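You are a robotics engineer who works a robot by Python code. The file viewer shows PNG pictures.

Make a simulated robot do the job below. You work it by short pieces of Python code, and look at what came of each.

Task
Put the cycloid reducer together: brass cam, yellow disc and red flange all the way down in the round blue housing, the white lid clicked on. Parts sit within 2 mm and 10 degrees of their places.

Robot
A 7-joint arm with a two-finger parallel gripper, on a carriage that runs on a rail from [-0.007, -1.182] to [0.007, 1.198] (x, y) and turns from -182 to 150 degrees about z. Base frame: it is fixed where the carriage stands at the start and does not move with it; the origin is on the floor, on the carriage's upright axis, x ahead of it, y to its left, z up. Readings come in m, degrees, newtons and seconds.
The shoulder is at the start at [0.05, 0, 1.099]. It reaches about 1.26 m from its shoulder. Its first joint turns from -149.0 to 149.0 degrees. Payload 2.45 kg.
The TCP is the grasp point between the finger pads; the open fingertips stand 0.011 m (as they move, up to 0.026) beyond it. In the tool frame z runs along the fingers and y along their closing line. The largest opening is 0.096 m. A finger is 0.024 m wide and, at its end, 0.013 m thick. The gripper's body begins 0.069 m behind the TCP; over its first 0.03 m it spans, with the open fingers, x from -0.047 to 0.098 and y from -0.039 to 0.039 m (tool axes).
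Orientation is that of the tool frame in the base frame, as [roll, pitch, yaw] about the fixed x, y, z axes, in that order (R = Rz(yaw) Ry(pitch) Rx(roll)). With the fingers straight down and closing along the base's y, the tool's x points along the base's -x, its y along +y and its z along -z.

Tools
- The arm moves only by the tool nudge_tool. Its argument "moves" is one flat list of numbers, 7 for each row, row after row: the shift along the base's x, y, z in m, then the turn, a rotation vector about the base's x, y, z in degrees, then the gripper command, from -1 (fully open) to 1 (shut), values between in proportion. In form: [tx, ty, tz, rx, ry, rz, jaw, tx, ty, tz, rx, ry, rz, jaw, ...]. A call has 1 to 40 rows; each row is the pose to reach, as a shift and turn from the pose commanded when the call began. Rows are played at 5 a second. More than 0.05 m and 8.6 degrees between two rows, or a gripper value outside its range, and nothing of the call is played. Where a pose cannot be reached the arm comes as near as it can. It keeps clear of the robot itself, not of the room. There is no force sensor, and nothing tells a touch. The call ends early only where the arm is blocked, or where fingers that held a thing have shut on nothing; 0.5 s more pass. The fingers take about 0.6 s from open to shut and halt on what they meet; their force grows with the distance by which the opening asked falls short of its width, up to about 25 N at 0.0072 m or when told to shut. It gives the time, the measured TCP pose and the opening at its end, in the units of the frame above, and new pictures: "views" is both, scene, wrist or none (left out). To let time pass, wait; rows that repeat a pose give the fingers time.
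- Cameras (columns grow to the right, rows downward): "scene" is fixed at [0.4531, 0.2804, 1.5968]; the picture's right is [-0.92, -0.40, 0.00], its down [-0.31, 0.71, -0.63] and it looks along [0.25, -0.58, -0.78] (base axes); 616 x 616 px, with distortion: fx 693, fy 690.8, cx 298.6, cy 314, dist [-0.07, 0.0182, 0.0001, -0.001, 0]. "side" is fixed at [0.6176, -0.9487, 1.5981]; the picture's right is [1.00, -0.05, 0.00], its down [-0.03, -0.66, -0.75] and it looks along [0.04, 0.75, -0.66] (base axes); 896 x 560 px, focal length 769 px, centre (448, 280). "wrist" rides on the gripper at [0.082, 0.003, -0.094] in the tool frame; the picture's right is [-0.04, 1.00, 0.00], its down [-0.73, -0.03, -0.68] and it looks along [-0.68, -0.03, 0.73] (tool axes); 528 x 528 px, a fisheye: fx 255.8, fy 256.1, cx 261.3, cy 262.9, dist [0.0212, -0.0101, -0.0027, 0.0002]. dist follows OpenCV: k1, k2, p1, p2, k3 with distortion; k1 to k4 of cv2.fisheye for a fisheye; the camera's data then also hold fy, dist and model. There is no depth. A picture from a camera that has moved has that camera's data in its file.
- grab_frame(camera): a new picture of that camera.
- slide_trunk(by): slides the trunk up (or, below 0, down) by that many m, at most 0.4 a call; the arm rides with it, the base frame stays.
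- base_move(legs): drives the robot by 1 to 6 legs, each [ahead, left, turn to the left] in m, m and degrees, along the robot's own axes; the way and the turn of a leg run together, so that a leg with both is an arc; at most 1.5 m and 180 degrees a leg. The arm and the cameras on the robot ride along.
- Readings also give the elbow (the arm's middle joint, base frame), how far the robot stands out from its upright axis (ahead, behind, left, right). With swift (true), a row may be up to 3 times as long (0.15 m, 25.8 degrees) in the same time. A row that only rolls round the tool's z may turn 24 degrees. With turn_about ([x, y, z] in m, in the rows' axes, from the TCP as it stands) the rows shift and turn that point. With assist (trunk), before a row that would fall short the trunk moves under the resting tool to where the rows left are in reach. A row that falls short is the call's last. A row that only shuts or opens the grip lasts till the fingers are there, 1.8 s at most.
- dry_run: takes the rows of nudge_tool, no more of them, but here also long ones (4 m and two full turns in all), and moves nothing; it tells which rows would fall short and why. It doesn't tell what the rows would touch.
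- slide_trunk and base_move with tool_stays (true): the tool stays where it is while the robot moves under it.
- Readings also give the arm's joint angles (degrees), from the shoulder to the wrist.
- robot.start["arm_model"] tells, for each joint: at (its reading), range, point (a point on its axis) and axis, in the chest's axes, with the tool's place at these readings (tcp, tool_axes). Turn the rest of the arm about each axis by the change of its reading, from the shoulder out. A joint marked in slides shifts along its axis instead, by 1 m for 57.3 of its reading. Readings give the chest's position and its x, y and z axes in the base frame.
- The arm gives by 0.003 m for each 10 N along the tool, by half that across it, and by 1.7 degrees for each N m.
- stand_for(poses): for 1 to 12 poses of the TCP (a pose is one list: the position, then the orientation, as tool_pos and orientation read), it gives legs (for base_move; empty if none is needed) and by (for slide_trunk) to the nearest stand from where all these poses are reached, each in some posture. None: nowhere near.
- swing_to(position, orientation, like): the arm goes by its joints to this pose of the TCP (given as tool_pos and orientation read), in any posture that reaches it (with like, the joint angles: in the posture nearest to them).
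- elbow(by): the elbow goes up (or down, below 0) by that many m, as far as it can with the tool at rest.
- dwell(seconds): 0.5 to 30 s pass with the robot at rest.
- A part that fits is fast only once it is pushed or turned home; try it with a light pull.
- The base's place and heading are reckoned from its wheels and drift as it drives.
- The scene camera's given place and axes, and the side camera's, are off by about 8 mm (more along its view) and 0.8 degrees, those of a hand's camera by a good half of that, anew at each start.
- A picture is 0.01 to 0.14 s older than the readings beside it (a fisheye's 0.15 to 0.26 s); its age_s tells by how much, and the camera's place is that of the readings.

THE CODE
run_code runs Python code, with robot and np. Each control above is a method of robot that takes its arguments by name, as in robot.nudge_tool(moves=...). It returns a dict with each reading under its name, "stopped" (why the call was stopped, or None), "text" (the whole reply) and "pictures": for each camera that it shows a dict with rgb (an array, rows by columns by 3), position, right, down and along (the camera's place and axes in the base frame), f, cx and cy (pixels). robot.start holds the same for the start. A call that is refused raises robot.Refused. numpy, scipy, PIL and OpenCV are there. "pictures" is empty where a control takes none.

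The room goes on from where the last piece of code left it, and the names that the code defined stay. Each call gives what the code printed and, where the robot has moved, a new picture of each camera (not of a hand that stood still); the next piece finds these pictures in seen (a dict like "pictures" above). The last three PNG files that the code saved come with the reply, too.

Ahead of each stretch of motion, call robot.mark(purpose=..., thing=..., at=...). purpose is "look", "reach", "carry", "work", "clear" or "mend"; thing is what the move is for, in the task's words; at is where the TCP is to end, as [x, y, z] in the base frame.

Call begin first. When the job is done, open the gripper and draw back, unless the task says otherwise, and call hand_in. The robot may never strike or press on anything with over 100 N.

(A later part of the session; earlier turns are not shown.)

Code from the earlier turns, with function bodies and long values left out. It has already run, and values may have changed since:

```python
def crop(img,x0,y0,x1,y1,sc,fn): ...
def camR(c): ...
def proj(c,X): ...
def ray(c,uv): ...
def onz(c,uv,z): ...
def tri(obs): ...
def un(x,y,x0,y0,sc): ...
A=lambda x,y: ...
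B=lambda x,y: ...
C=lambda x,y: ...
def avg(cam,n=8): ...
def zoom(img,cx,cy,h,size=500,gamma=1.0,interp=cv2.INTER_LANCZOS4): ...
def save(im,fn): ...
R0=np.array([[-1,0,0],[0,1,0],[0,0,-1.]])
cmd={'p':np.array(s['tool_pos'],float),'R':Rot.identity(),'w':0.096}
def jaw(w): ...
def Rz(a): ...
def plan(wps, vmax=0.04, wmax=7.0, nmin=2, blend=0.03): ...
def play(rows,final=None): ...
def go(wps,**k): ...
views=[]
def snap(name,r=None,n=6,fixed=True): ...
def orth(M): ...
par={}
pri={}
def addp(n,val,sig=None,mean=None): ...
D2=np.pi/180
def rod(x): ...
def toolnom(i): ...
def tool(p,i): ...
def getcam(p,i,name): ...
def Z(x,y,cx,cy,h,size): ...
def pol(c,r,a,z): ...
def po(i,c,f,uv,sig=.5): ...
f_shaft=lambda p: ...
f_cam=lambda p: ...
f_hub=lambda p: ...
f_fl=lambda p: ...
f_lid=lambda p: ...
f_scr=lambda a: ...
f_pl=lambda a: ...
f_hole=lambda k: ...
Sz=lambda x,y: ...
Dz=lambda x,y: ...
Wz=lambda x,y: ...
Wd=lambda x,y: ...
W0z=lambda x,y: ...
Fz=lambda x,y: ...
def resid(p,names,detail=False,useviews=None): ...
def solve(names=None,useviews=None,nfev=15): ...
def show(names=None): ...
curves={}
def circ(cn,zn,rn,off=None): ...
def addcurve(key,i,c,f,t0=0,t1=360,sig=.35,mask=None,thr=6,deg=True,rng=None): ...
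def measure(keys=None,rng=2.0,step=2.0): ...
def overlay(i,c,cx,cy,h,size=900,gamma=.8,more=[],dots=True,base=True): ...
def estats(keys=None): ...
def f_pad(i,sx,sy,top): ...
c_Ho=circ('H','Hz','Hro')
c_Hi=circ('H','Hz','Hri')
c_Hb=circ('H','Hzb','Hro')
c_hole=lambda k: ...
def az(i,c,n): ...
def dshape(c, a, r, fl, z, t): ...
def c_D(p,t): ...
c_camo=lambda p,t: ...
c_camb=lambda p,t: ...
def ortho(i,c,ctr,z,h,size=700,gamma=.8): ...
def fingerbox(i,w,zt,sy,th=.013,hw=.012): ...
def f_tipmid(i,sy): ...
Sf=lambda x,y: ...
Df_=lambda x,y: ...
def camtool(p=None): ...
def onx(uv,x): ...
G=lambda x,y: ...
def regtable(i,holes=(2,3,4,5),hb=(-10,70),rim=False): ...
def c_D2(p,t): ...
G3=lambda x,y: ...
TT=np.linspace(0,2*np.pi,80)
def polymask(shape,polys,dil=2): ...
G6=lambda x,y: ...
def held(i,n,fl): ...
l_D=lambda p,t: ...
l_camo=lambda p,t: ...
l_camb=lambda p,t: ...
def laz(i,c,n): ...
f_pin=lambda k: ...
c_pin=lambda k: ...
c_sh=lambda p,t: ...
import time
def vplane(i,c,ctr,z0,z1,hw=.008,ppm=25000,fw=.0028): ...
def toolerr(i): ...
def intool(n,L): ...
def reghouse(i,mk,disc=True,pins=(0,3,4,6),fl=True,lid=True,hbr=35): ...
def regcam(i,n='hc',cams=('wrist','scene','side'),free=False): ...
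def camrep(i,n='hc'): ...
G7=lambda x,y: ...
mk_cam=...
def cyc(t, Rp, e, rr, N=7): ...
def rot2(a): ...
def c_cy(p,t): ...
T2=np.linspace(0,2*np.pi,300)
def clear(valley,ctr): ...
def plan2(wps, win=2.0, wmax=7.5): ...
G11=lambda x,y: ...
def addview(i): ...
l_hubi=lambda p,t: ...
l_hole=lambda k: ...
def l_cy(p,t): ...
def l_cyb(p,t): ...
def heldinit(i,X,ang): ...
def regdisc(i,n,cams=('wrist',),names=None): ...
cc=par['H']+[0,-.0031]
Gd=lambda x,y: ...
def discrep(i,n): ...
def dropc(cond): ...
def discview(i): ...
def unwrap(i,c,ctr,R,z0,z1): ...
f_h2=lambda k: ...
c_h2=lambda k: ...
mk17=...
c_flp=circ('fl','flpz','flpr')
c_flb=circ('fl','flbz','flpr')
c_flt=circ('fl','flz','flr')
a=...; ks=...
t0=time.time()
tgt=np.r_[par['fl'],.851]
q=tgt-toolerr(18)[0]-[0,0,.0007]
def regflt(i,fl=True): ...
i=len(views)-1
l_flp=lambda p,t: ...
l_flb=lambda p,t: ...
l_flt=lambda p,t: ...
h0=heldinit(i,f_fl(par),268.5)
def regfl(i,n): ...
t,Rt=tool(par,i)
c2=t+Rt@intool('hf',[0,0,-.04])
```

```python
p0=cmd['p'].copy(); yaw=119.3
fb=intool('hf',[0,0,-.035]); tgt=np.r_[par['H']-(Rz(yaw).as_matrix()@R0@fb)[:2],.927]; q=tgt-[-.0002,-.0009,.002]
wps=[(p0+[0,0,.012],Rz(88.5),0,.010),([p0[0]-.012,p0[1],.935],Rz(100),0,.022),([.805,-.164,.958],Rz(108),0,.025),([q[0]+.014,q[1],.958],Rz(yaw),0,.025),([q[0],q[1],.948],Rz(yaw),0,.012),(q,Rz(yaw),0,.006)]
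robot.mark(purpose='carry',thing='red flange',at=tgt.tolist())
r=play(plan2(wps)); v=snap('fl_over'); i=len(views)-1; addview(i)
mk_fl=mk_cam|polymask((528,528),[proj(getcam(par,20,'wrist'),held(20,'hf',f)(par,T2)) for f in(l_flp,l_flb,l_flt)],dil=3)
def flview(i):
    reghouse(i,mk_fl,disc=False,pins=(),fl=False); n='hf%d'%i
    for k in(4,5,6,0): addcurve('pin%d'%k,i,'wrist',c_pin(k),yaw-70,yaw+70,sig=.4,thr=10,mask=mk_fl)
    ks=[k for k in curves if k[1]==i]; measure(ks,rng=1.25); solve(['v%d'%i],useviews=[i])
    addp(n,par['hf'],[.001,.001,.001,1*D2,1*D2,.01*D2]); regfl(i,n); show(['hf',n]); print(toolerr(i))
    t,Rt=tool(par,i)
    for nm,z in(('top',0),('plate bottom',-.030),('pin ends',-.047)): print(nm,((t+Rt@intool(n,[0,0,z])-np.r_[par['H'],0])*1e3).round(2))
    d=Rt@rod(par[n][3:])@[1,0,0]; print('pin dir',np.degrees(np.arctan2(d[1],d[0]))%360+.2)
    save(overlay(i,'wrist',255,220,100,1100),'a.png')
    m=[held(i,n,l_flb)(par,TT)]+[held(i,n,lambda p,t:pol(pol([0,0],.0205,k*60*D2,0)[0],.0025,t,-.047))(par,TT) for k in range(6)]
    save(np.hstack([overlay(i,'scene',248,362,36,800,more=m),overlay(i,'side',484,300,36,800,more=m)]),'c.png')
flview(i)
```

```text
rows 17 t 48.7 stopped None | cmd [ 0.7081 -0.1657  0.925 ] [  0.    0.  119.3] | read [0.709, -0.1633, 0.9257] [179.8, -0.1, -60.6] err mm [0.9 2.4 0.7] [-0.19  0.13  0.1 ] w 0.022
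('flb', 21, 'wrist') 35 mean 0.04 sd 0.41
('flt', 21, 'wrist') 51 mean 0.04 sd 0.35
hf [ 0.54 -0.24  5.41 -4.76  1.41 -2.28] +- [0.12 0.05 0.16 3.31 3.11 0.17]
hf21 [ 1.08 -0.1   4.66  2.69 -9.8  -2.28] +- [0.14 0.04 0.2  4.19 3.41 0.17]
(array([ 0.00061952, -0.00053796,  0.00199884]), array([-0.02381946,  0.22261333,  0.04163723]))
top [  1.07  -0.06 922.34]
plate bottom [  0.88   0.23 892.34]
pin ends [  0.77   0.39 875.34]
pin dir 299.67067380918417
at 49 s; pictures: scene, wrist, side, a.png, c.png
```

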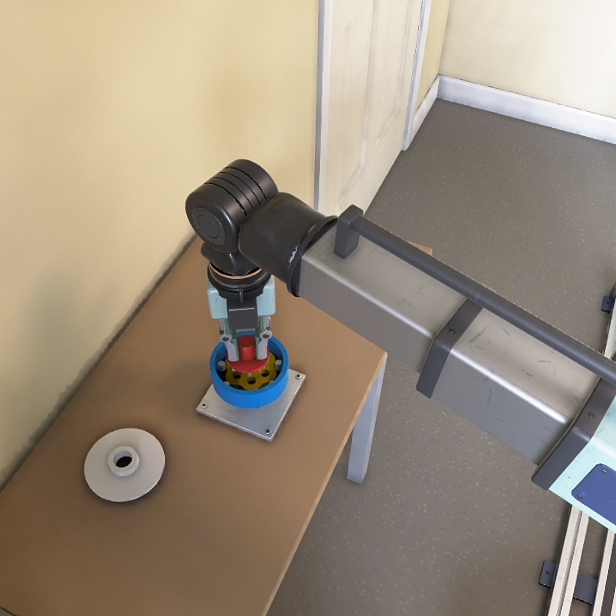

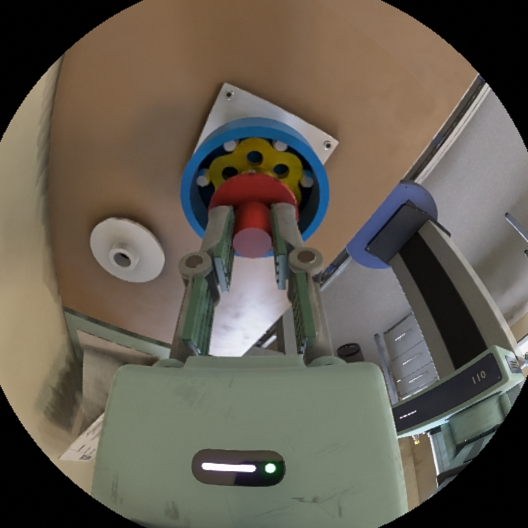

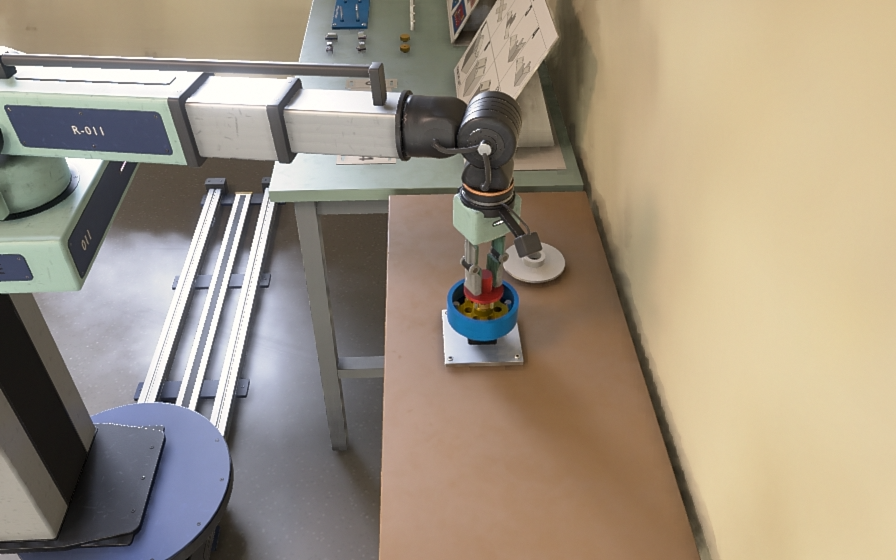

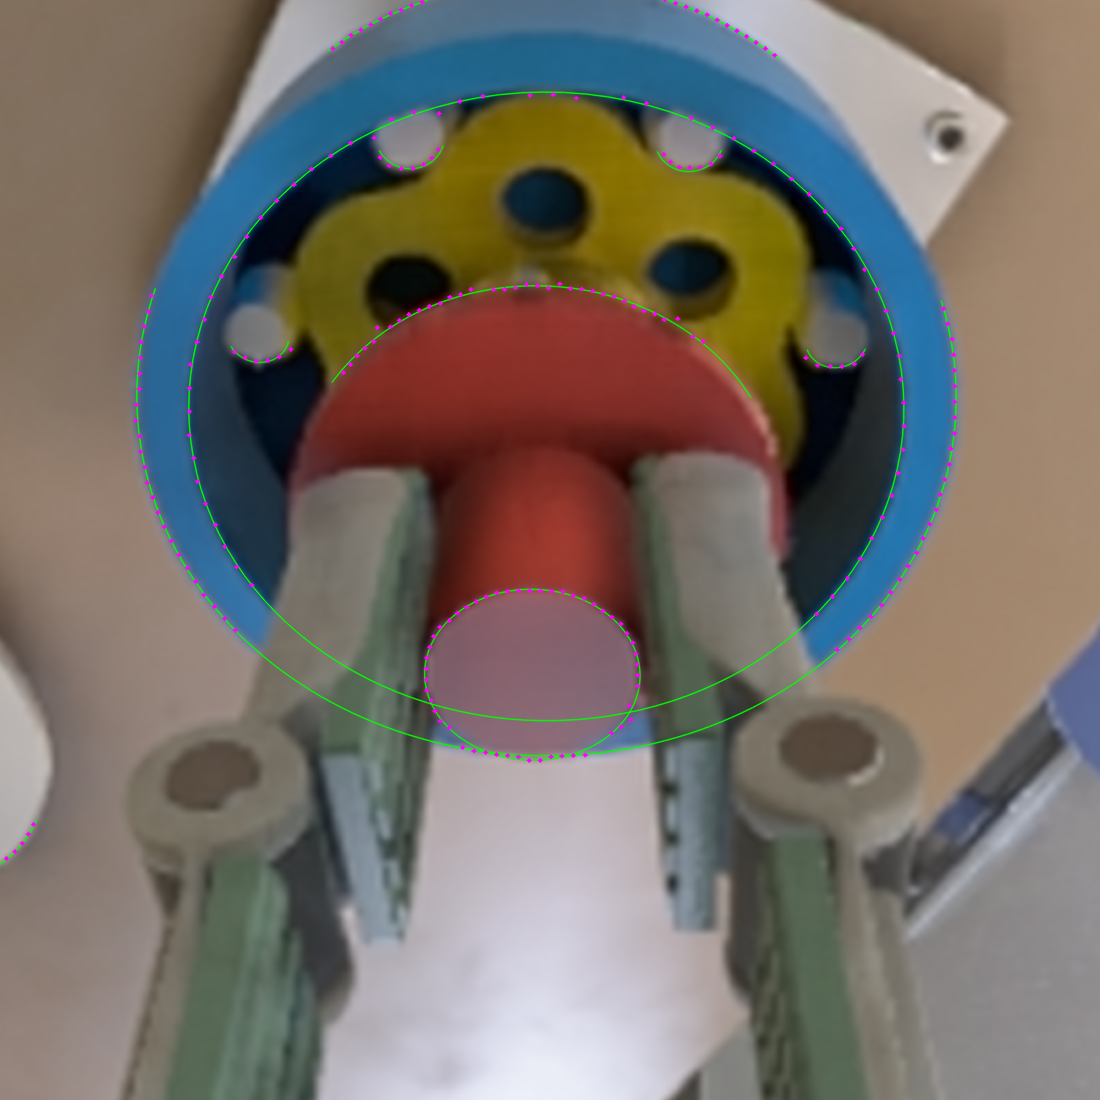

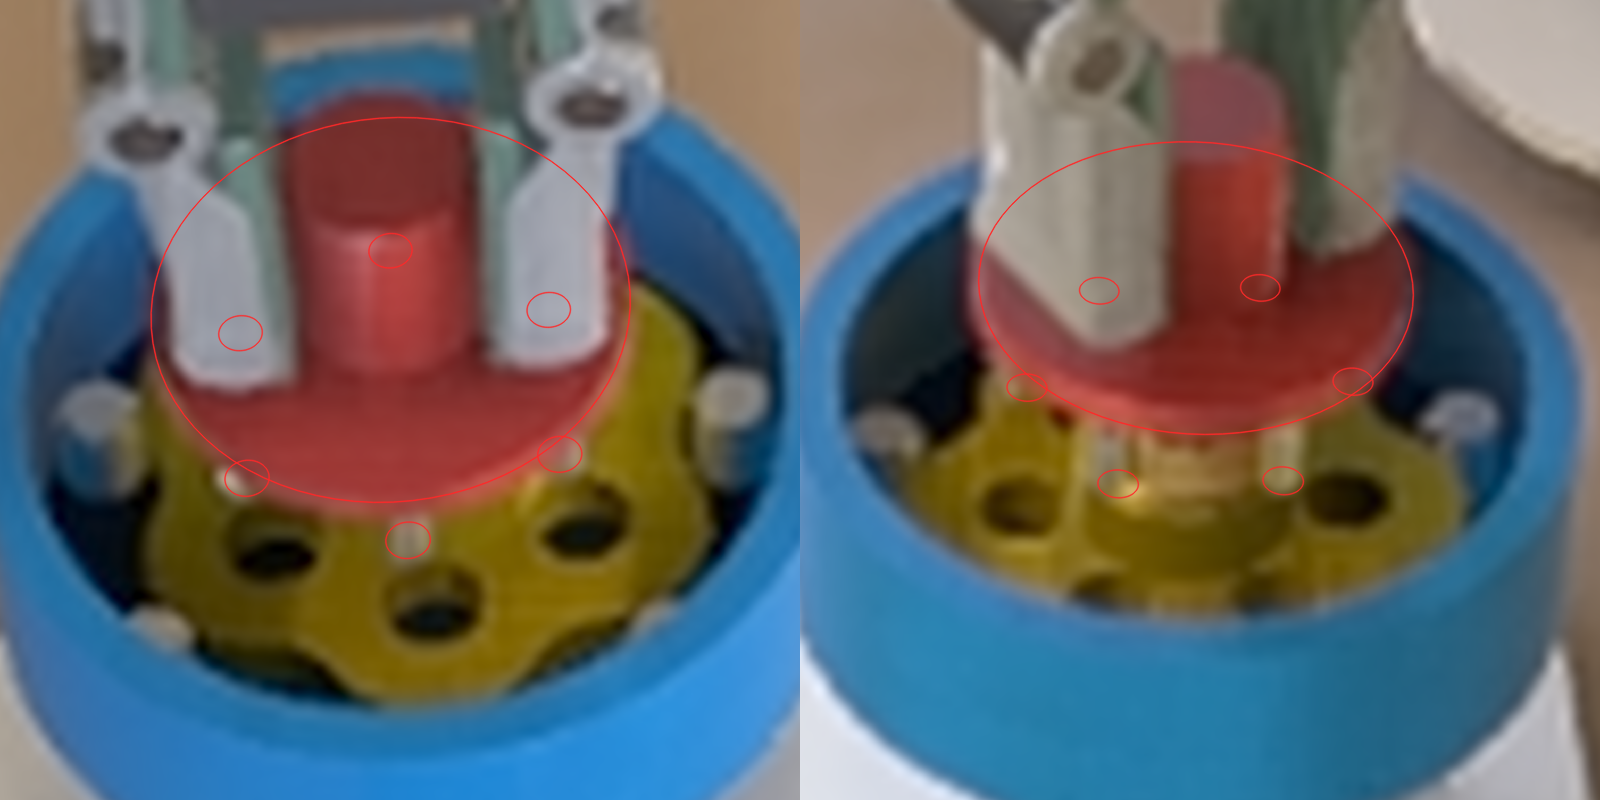

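```python
def flrep(i,n):
    t,Rt=tool(par,i)
    for nm,z in(('top',0),('plate bottom',-.030),('pin ends',-.047)): print(n,nm,((t+Rt@intool(n,[0,0,z])-np.r_[par['H'],0])*1e3).round(2))
flrep(21,'hf')
def flfixed(i,n):
    for c in('scene','side'):
        a=laz(i,c,n); addcurve('flb',i,c,held(i,n,l_flb),a-80,a+80); addcurve('flt',i,c,held(i,n,l_flt),a+130,a+(230 if c=='scene' else 215))
    ks=[k for k in curves if k[1]==i and k[2]!='wrist']
    for rg in(2,1.25): measure(ks,rng=rg,step=1.5); solve([n,'v%d'%i],useviews=[i])
    estats(ks); show([n]); flrep(i,n)
addp('hfx',par['hf'],[.001,.0003,.0005,.5*D2,.5*D2,.01*D2]); addp('flrw',.0102,.0003)
l_fltw=lambda p,t:pol([0,0],p['flrw'][0],t,0)
curves[('flt',21,'wrist')]['f']=held(21,'hfx',l_fltw); curves[('flb',21,'wrist')]['f']=held(21,'hfx',l_flb); measure([('flt',21,'wrist'),('flb',21,'wrist')],rng=1.25)
flfixed(21,'hfx'); solve(['hfx','v21','flrw'],useviews=[21]); show(['hfx','flrw']); flrep(21,'hfx'); print(toolerr(21))
save(np.hstack([overlay(21,'scene',248,362,36,800),overlay(21,'side',484,300,36,800)]),'c.png')
```

```text
hf top [  0.92   0.48 921.58]
hf plate bottom [  0.7    0.37 891.58]
hf pin ends [  0.57   0.3  874.58]
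('flb', 21, 'scene') 29 mean -0.29 sd 0.61
('flt', 21, 'scene') 9 mean -0.24 sd 0.22
('flb', 21, 'side') 30 mean 0.33 sd 0.40
('flt', 21, 'side') 5 mean 0.23 sd 0.13
hfx [-0.01 -0.2   6.22  0.51  9.19 -2.28] +- [0.07 0.04 0.1  3.59 2.75 0.17]
hfx top [  0.56   0.95 920.62]
hfx plate bottom [  0.61   0.71 890.62]
hfx pin ends [  0.63   0.58 873.62]
hfx [-0.16 -0.2   6.33 -0.38 15.62 -2.28] +- [0.09 0.04 0.11 3.61 3.41 0.17]
flrw [10.33] +- [0.04]
hfx top [  0.53   1.05 920.54]
hfx plate bottom [  0.63   0.65 890.55]
hfx pin ends [  0.68   0.42 873.55]
(array([ 0.00061365, -0.00056154,  0.00187788]), array([0.01249679, 0.23008678, 0.02853557]))
at 49 s; pictures: c.png
```

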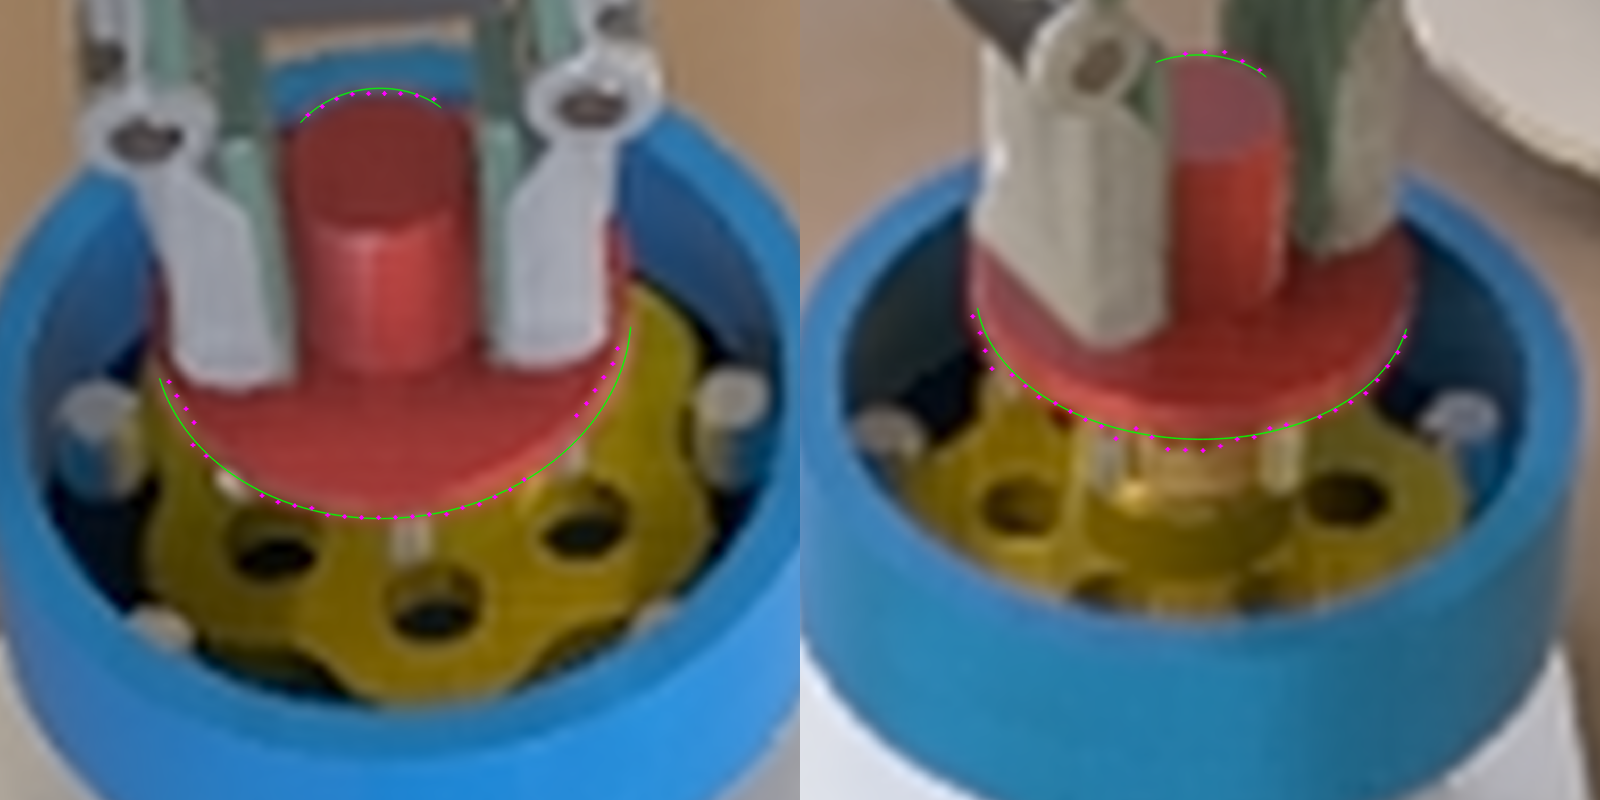

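```python
par['hf'][:]=(par['hf']+par['hfx'])/2
p0=cmd['p'].copy(); tgt=p0+[0,-.0006,-.0078]
robot.mark(purpose='carry',thing='red flange',at=tgt.tolist())
r=play(plan2([(tgt,cmd['R'],0,.0022)],win=1.5)); v=snap('fl_low'); i=len(views)-1; addview(i); flview(i); flrep(i,'hf')
```

```text
rows 6 t 50.0 stopped None | cmd [ 0.7081 -0.1663  0.9172] [  0.    0.  119.3] | read [0.7098, -0.1645, 0.9173] [179.8, -0.1, -60.6] err mm [1.7 1.8 0.1] [-0.19  0.13  0.1 ] w 0.022
('flb', 22, 'wrist') 37 mean 0.03 sd 0.37
('flt', 22, 'wrist') 52 mean 0.04 sd 0.35
hf [ 0.19 -0.22  5.87 -2.57  8.51 -2.28] +- [0.12 0.05 0.16 3.31 3.11 0.17]
hf22 [  1.42  -0.05   4.12  -8.44 -10.94  -2.28] +- [0.14 0.04 0.2  3.7  3.38 0.17]
(array([0.00082294, 0.00013141, 0.00191076]), array([-0.07206208,  0.12067652,  0.0347442 ]))
top [  1.4   -0.31 914.99]
plate bottom [  0.96  -0.19 884.99]
pin ends [  0.7   -0.12 867.99]
pin dir 299.6610184775334
hf top [  0.94   0.84 913.24]
hf plate bottom [  0.94   0.55 883.24]
hf pin ends [  0.93   0.38 866.24]
at 50 s; pictures: scene, wrist, side, a.png, c.png
```

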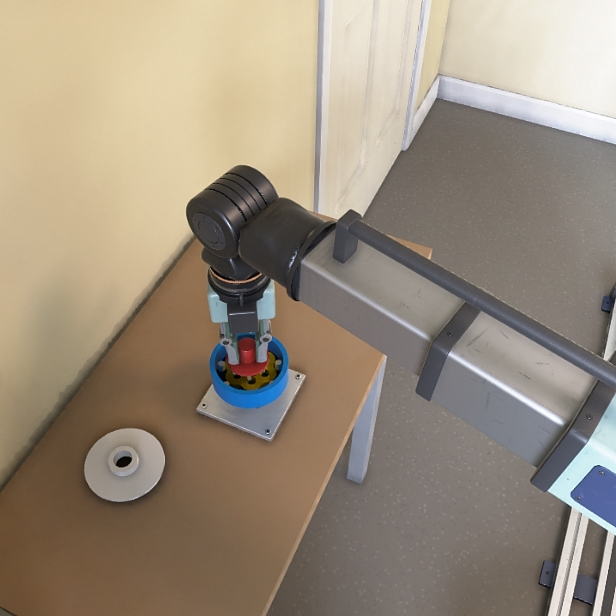

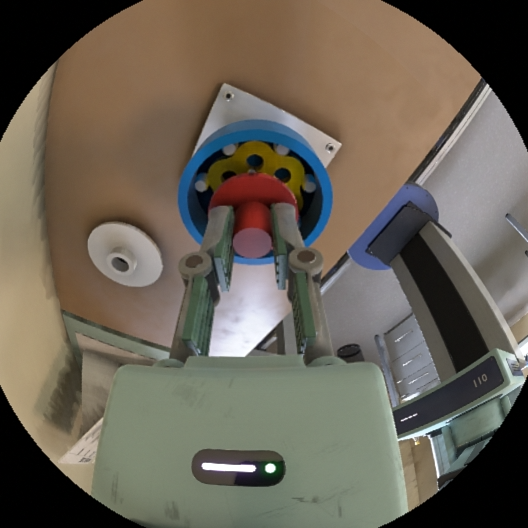

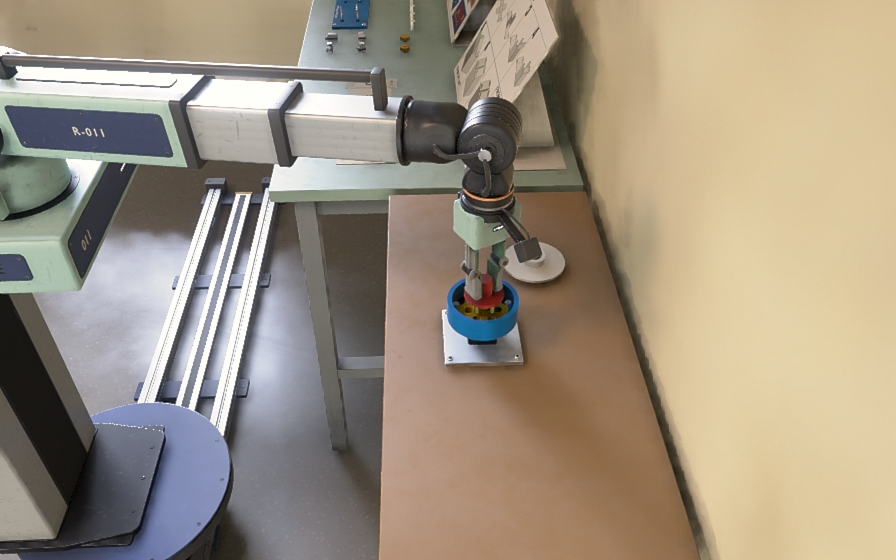

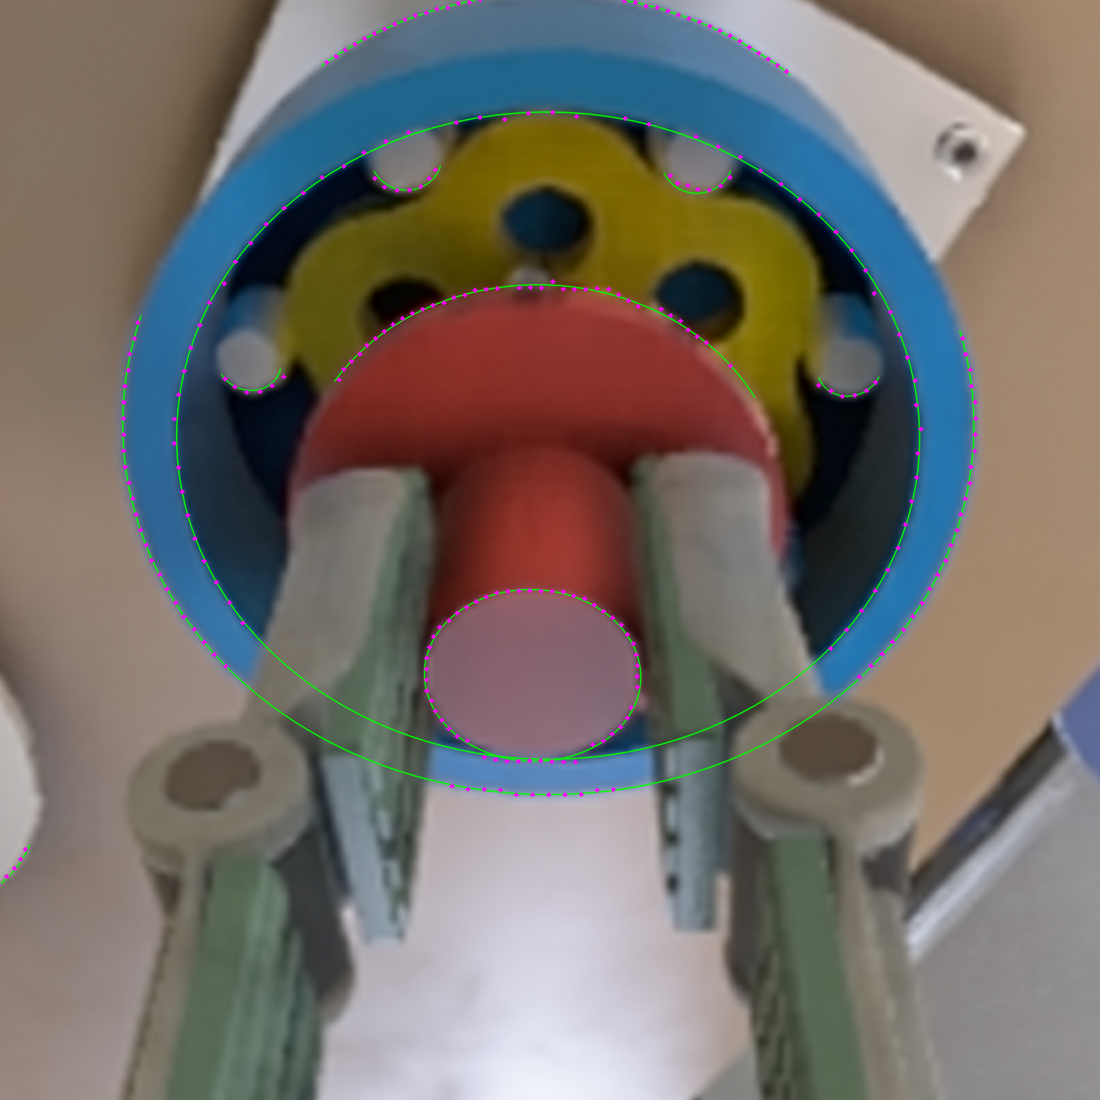

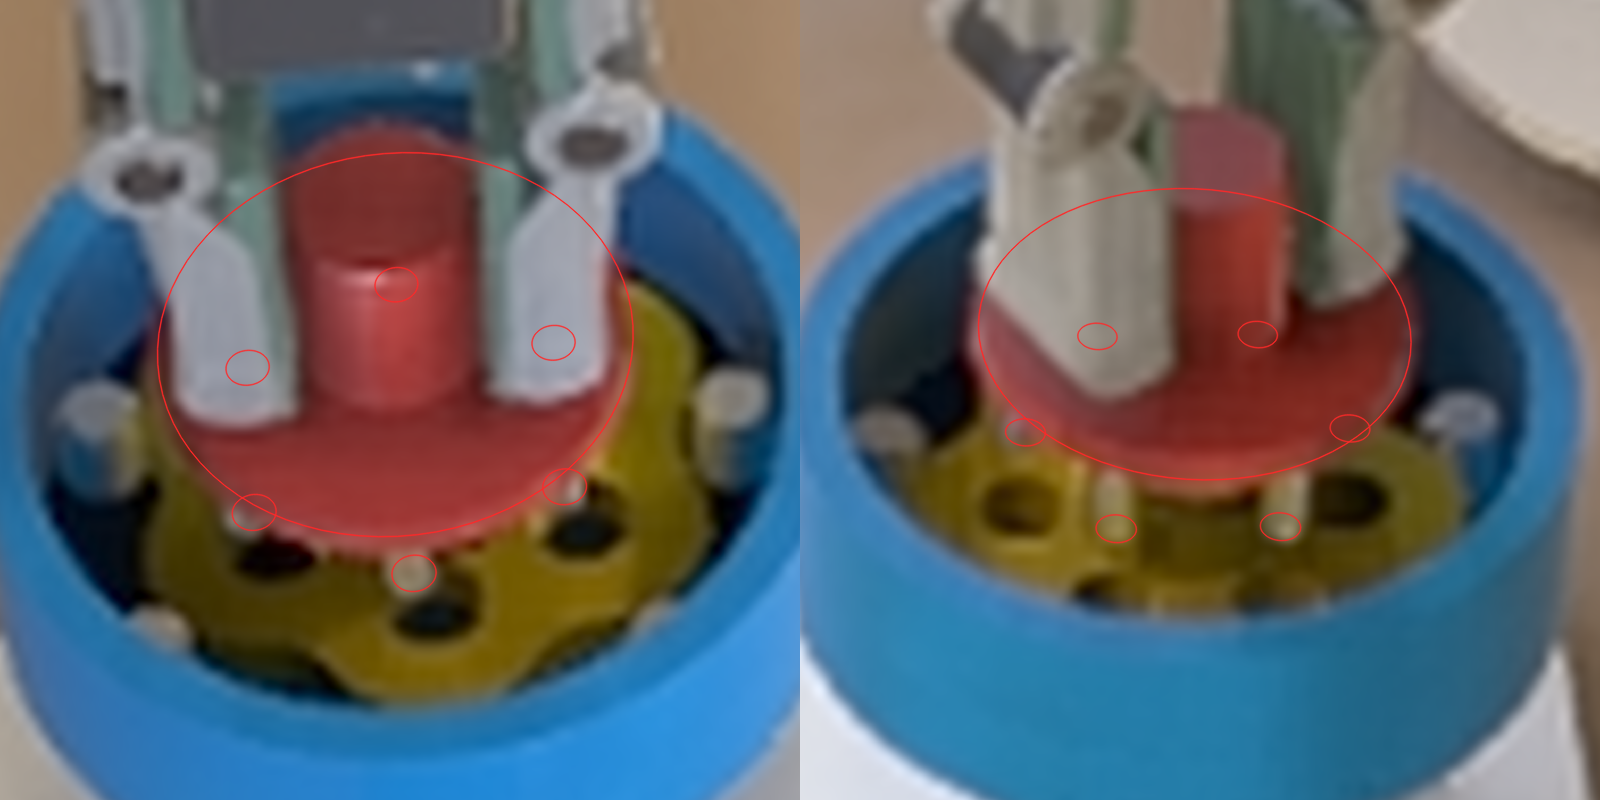

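```python
p0=cmd['p'].copy(); tgt=p0+[-.00064,-.00071,-.0013]
robot.mark(purpose='carry',thing='red flange',at=tgt.tolist())
r=play(plan2([(tgt,cmd['R'],0,.002)],win=1.0)); v=snap('fl_low2'); i=len(views)-1; addview(i); flview(i); flrep(i,'hf')
```

```text
rows 2 t 50.9 stopped None | cmd [ 0.7075 -0.167   0.9159] [  0.    0.  119.3] | read [0.7084, -0.1659, 0.9151] [179.8, -0.1, -60.6] err mm [ 0.9  1.1 -0.8] [-0.19  0.13  0.1 ] w 0.022
('flb', 23, 'wrist') 37 mean 0.00 sd 0.27
('flt', 23, 'wrist') 54 mean 0.02 sd 0.18
hf [ 0.19 -0.22  5.87 -2.57  8.51 -2.28] +- [0.12 0.05 0.16 3.31 3.11 0.17]
hf23 [ 1.18 -0.07  4.51 -1.82 -7.91 -2.28] +- [0.13 0.04 0.18 3.67 3.25 0.17]
(array([ 0.00044284, -0.00000107,  0.00090644]), array([-0.07984088,  0.08333982,  0.09441777]))
top [  0.28  -0.94 912.3 ]
plate bottom [  0.07  -0.8  882.3 ]
pin ends [ -0.05  -0.72 865.3 ]
pin dir 299.7235981853682
hf top [ -0.07   0.   910.93]
hf plate bottom [ -0.06  -0.3  880.93]
hf pin ends [ -0.05  -0.47 863.93]
at 51 s; pictures: scene, wrist, side, a.png, c.png
```

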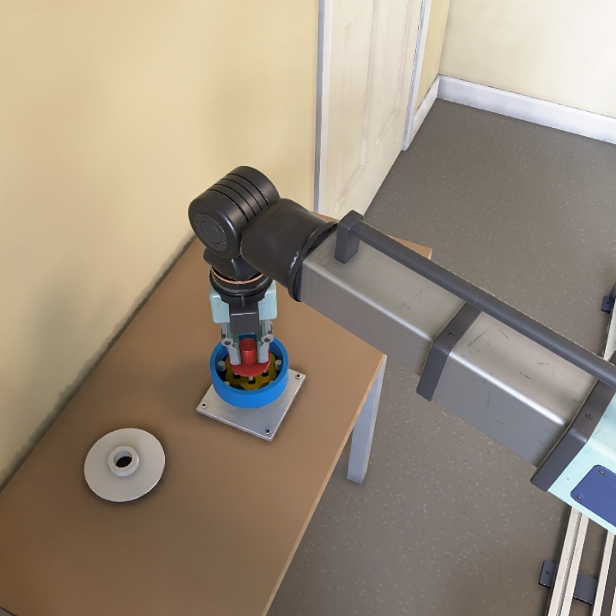

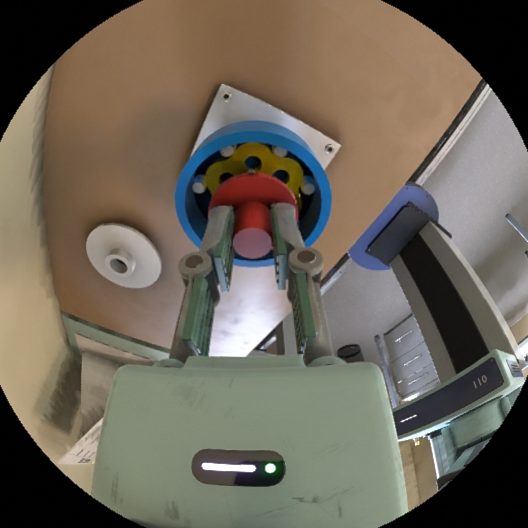

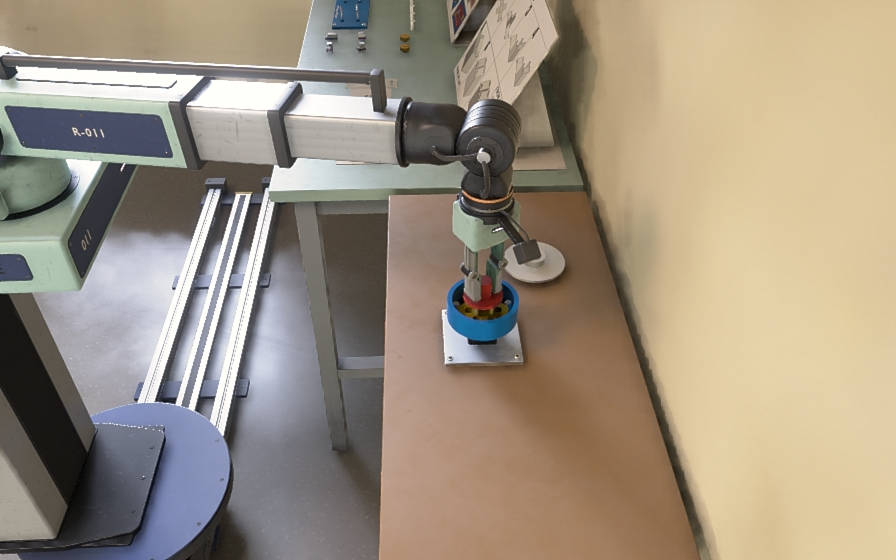

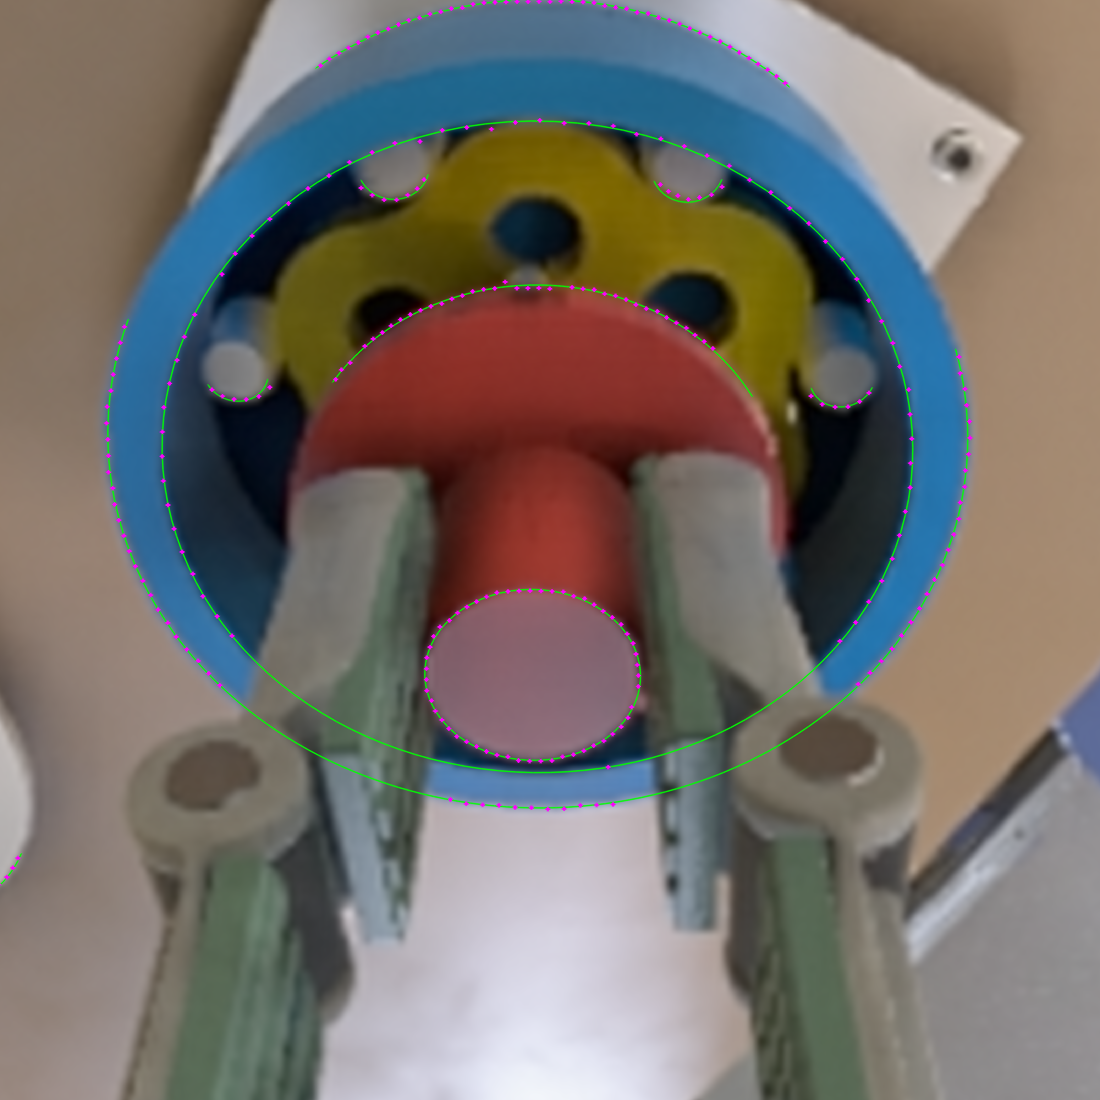

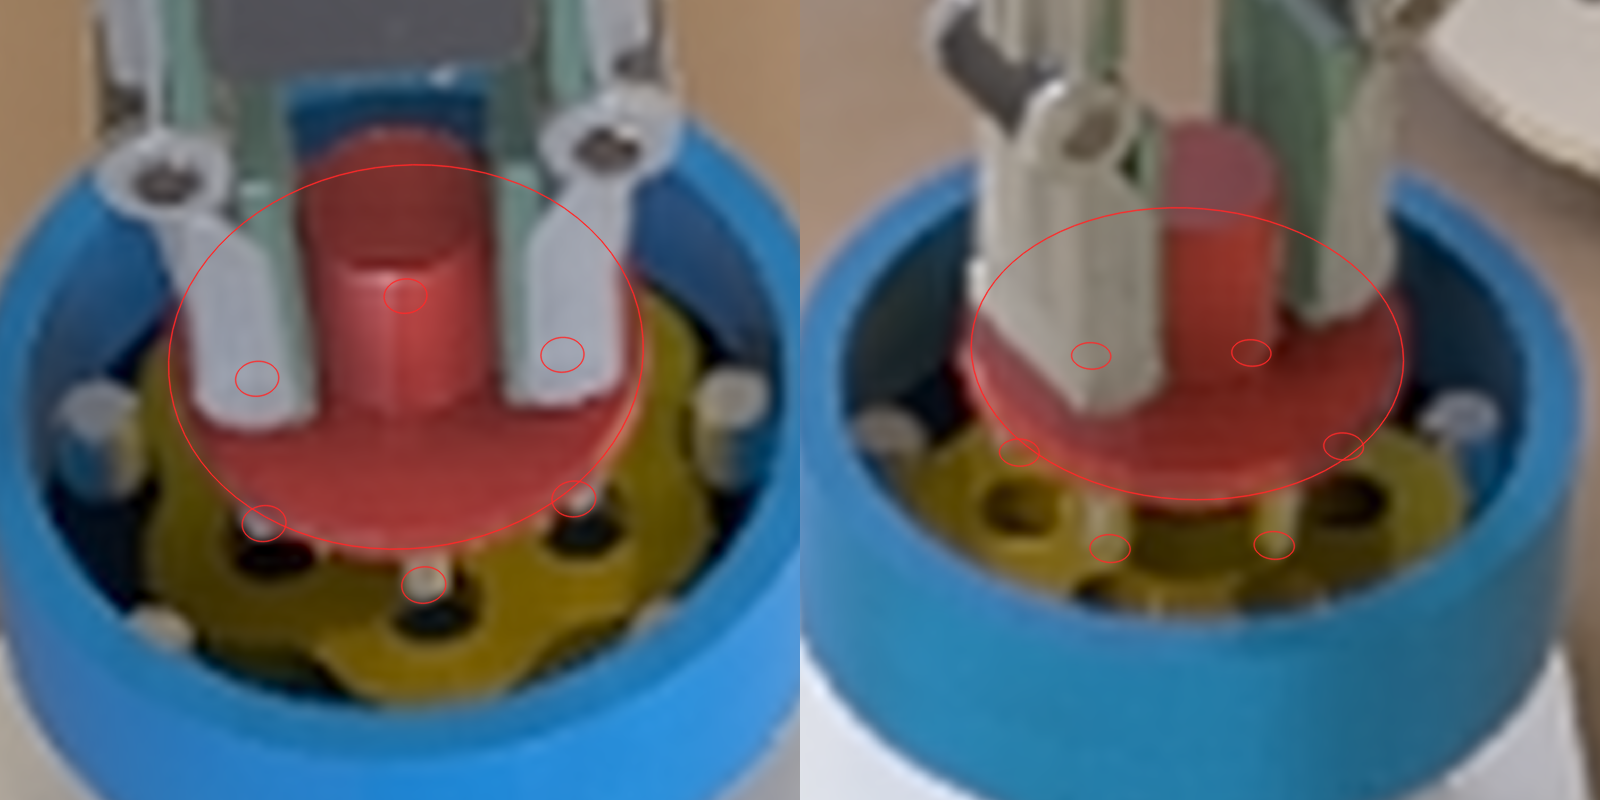

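```python
tgt=cmd['p']+[.0001,0,-.009]
robot.mark(purpose='carry',thing='red flange',at=tgt.tolist())
r=play(plan2([(tgt,cmd['R'],0,.0018)],win=1.0)); v=snap('fl_in1'); i=len(views)-1; addview(i); flview(i); flrep(i,'hf')
```

```text
rows 7 t 52.5 stopped None | cmd [ 0.7076 -0.167   0.9069] [  0.    0.  119.3] | read [0.7088, -0.166, 0.9068] [179.9, 0.0, -60.6] err mm [ 1.2  1.  -0.1] [-0.05  0.09  0.1 ] w 0.022
('flb', 24, 'wrist') 36 mean -0.00 sd 0.31
('flt', 24, 'wrist') 54 mean 0.02 sd 0.19
hf [ 0.19 -0.22  5.87 -2.57  8.51 -2.28] +- [0.12 0.05 0.16 3.31 3.11 0.17]
hf24 [ 1.16 -0.07  4.55 -5.43 -9.14 -2.28] +- [0.13 0.04 0.18 3.7  3.3  0.17]
(array([0.00064829, 0.0000785 , 0.00120157]), array([-0.07853698,  0.07052029,  0.14289934]))
top [  0.58  -0.83 903.55]
plate bottom [  0.27  -0.71 873.55]
pin ends [  0.09  -0.65 856.55]
pin dir 299.7710390166962
hf top [  0.23   0.08 902.23]
hf plate bottom [  0.25  -0.22 872.23]
hf pin ends [  0.27  -0.39 855.23]
at 53 s; pictures: scene, wrist, side, a.png, c.png
```

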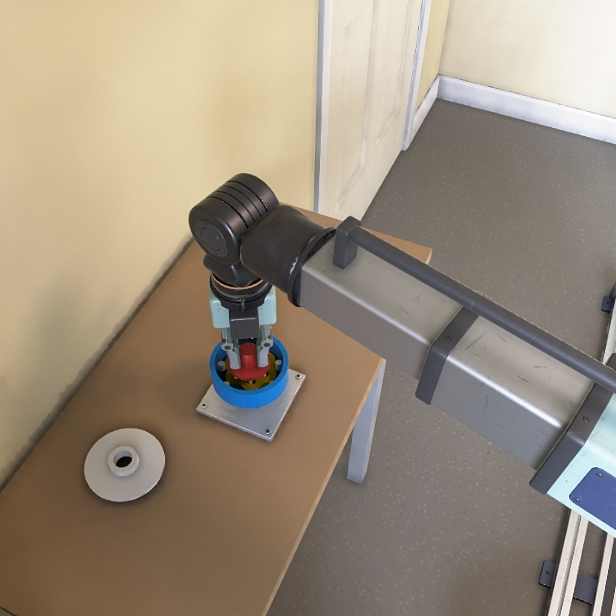

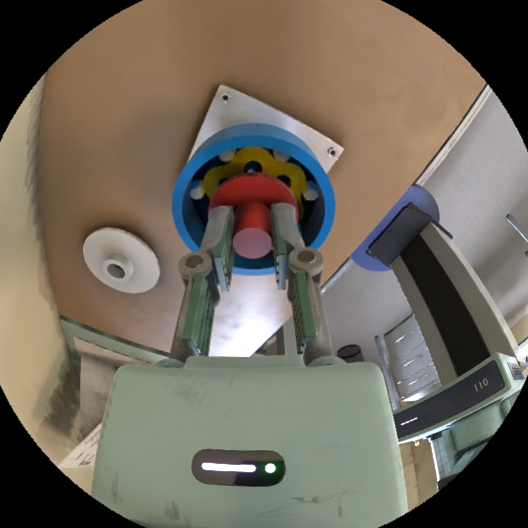

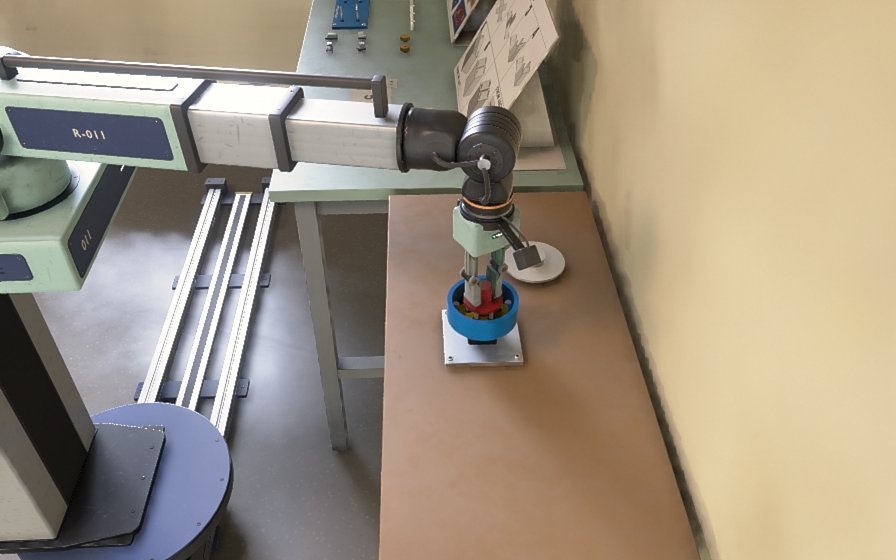

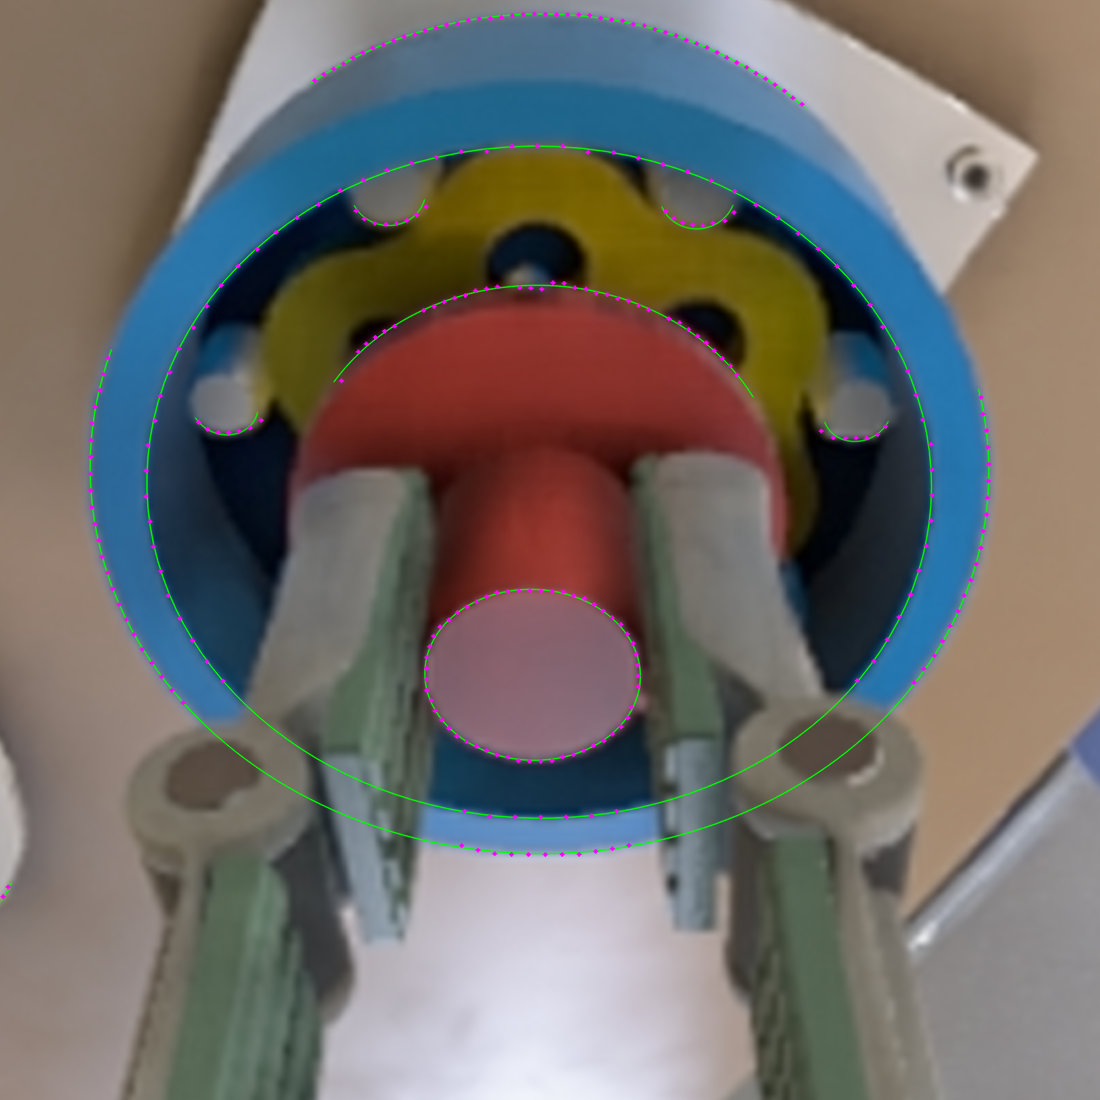

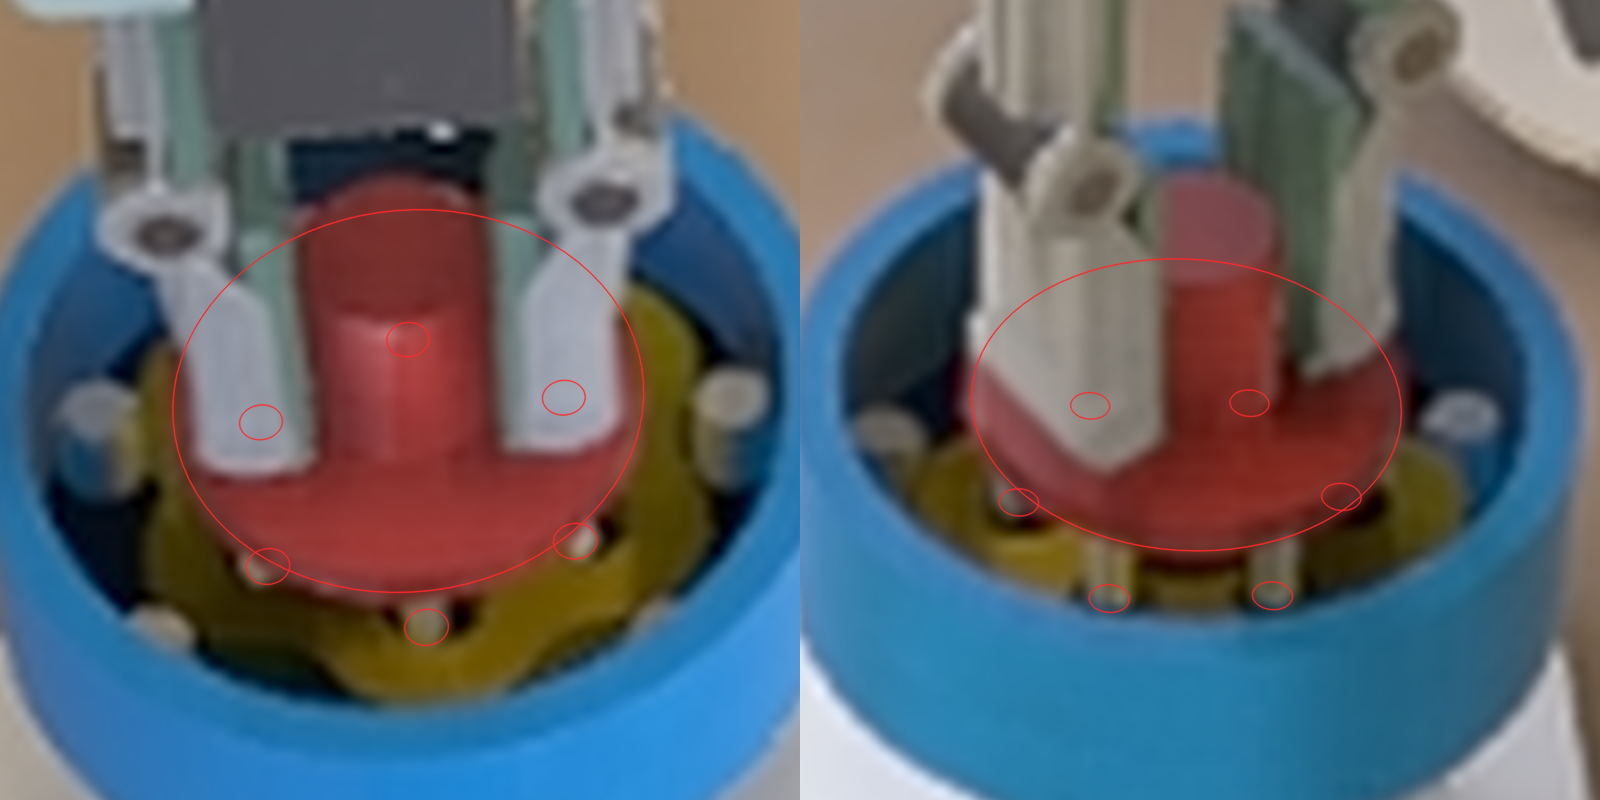

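```python
tgt=cmd['p']+[0,0,-.0058]
robot.mark(purpose='carry',thing='red flange',at=tgt.tolist())
r=play(plan2([(tgt,cmd['R'],0,.002)],win=1.0)); v=snap('fl_in2'); i=len(views)-1; addview(i); flview(i); flrep(i,'hf')
ims=[]
for i_,c,h in[(0,'side',40),(0,'scene',48),(25,'wrist',48),(19,'wrist',52),(0,'wrist',22),(18,'wrist',44)]:
    u=proj(getcam(par,i_,c),np.r_[par['lid'],.808])[0]; ims.append(zoom(views[i_][c]['img'],u[0],u[1],h,600,1))
save(np.vstack([np.hstack(ims[:3]),np.hstack(ims[3:])]),'b.png')
```

```text
rows 4 t 53.5 stopped None | cmd [ 0.7076 -0.167   0.9011] [  0.    0.  119.3] | read [0.7094, -0.1659, 0.903] [-180.0, 0.2, -60.7] err mm [1.8 1.1 1.9] [0.17 0.1  0.  ] w 0.022
('flb', 25, 'wrist') 35 mean 0.01 sd 0.29
('flt', 25, 'wrist') 54 mean 0.02 sd 0.19
hf [ 0.19 -0.22  5.87 -2.57  8.51 -2.28] +- [0.12 0.05 0.16 3.31 3.11 0.17]
hf25 [  1.11  -0.08   4.61  -3.46 -11.24  -2.28] +- [0.13 0.04 0.18 3.43 3.31 0.17]
(array([0.00071169, 0.0000468 , 0.00272384]), array([-0.01952241,  0.10103451,  0.0747652 ]))
top [  0.62  -0.82 899.22]
plate bottom [  0.32  -0.59 869.22]
pin ends [  0.14  -0.46 852.22]
pin dir 299.70297941831495
hf top [  0.29   0.05 897.95]
hf plate bottom [  0.3   -0.22 867.95]
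hf pin ends [  0.3   -0.37 850.95]
at 54 s; pictures: scene, wrist, side, a.png, c.png, b.png
```

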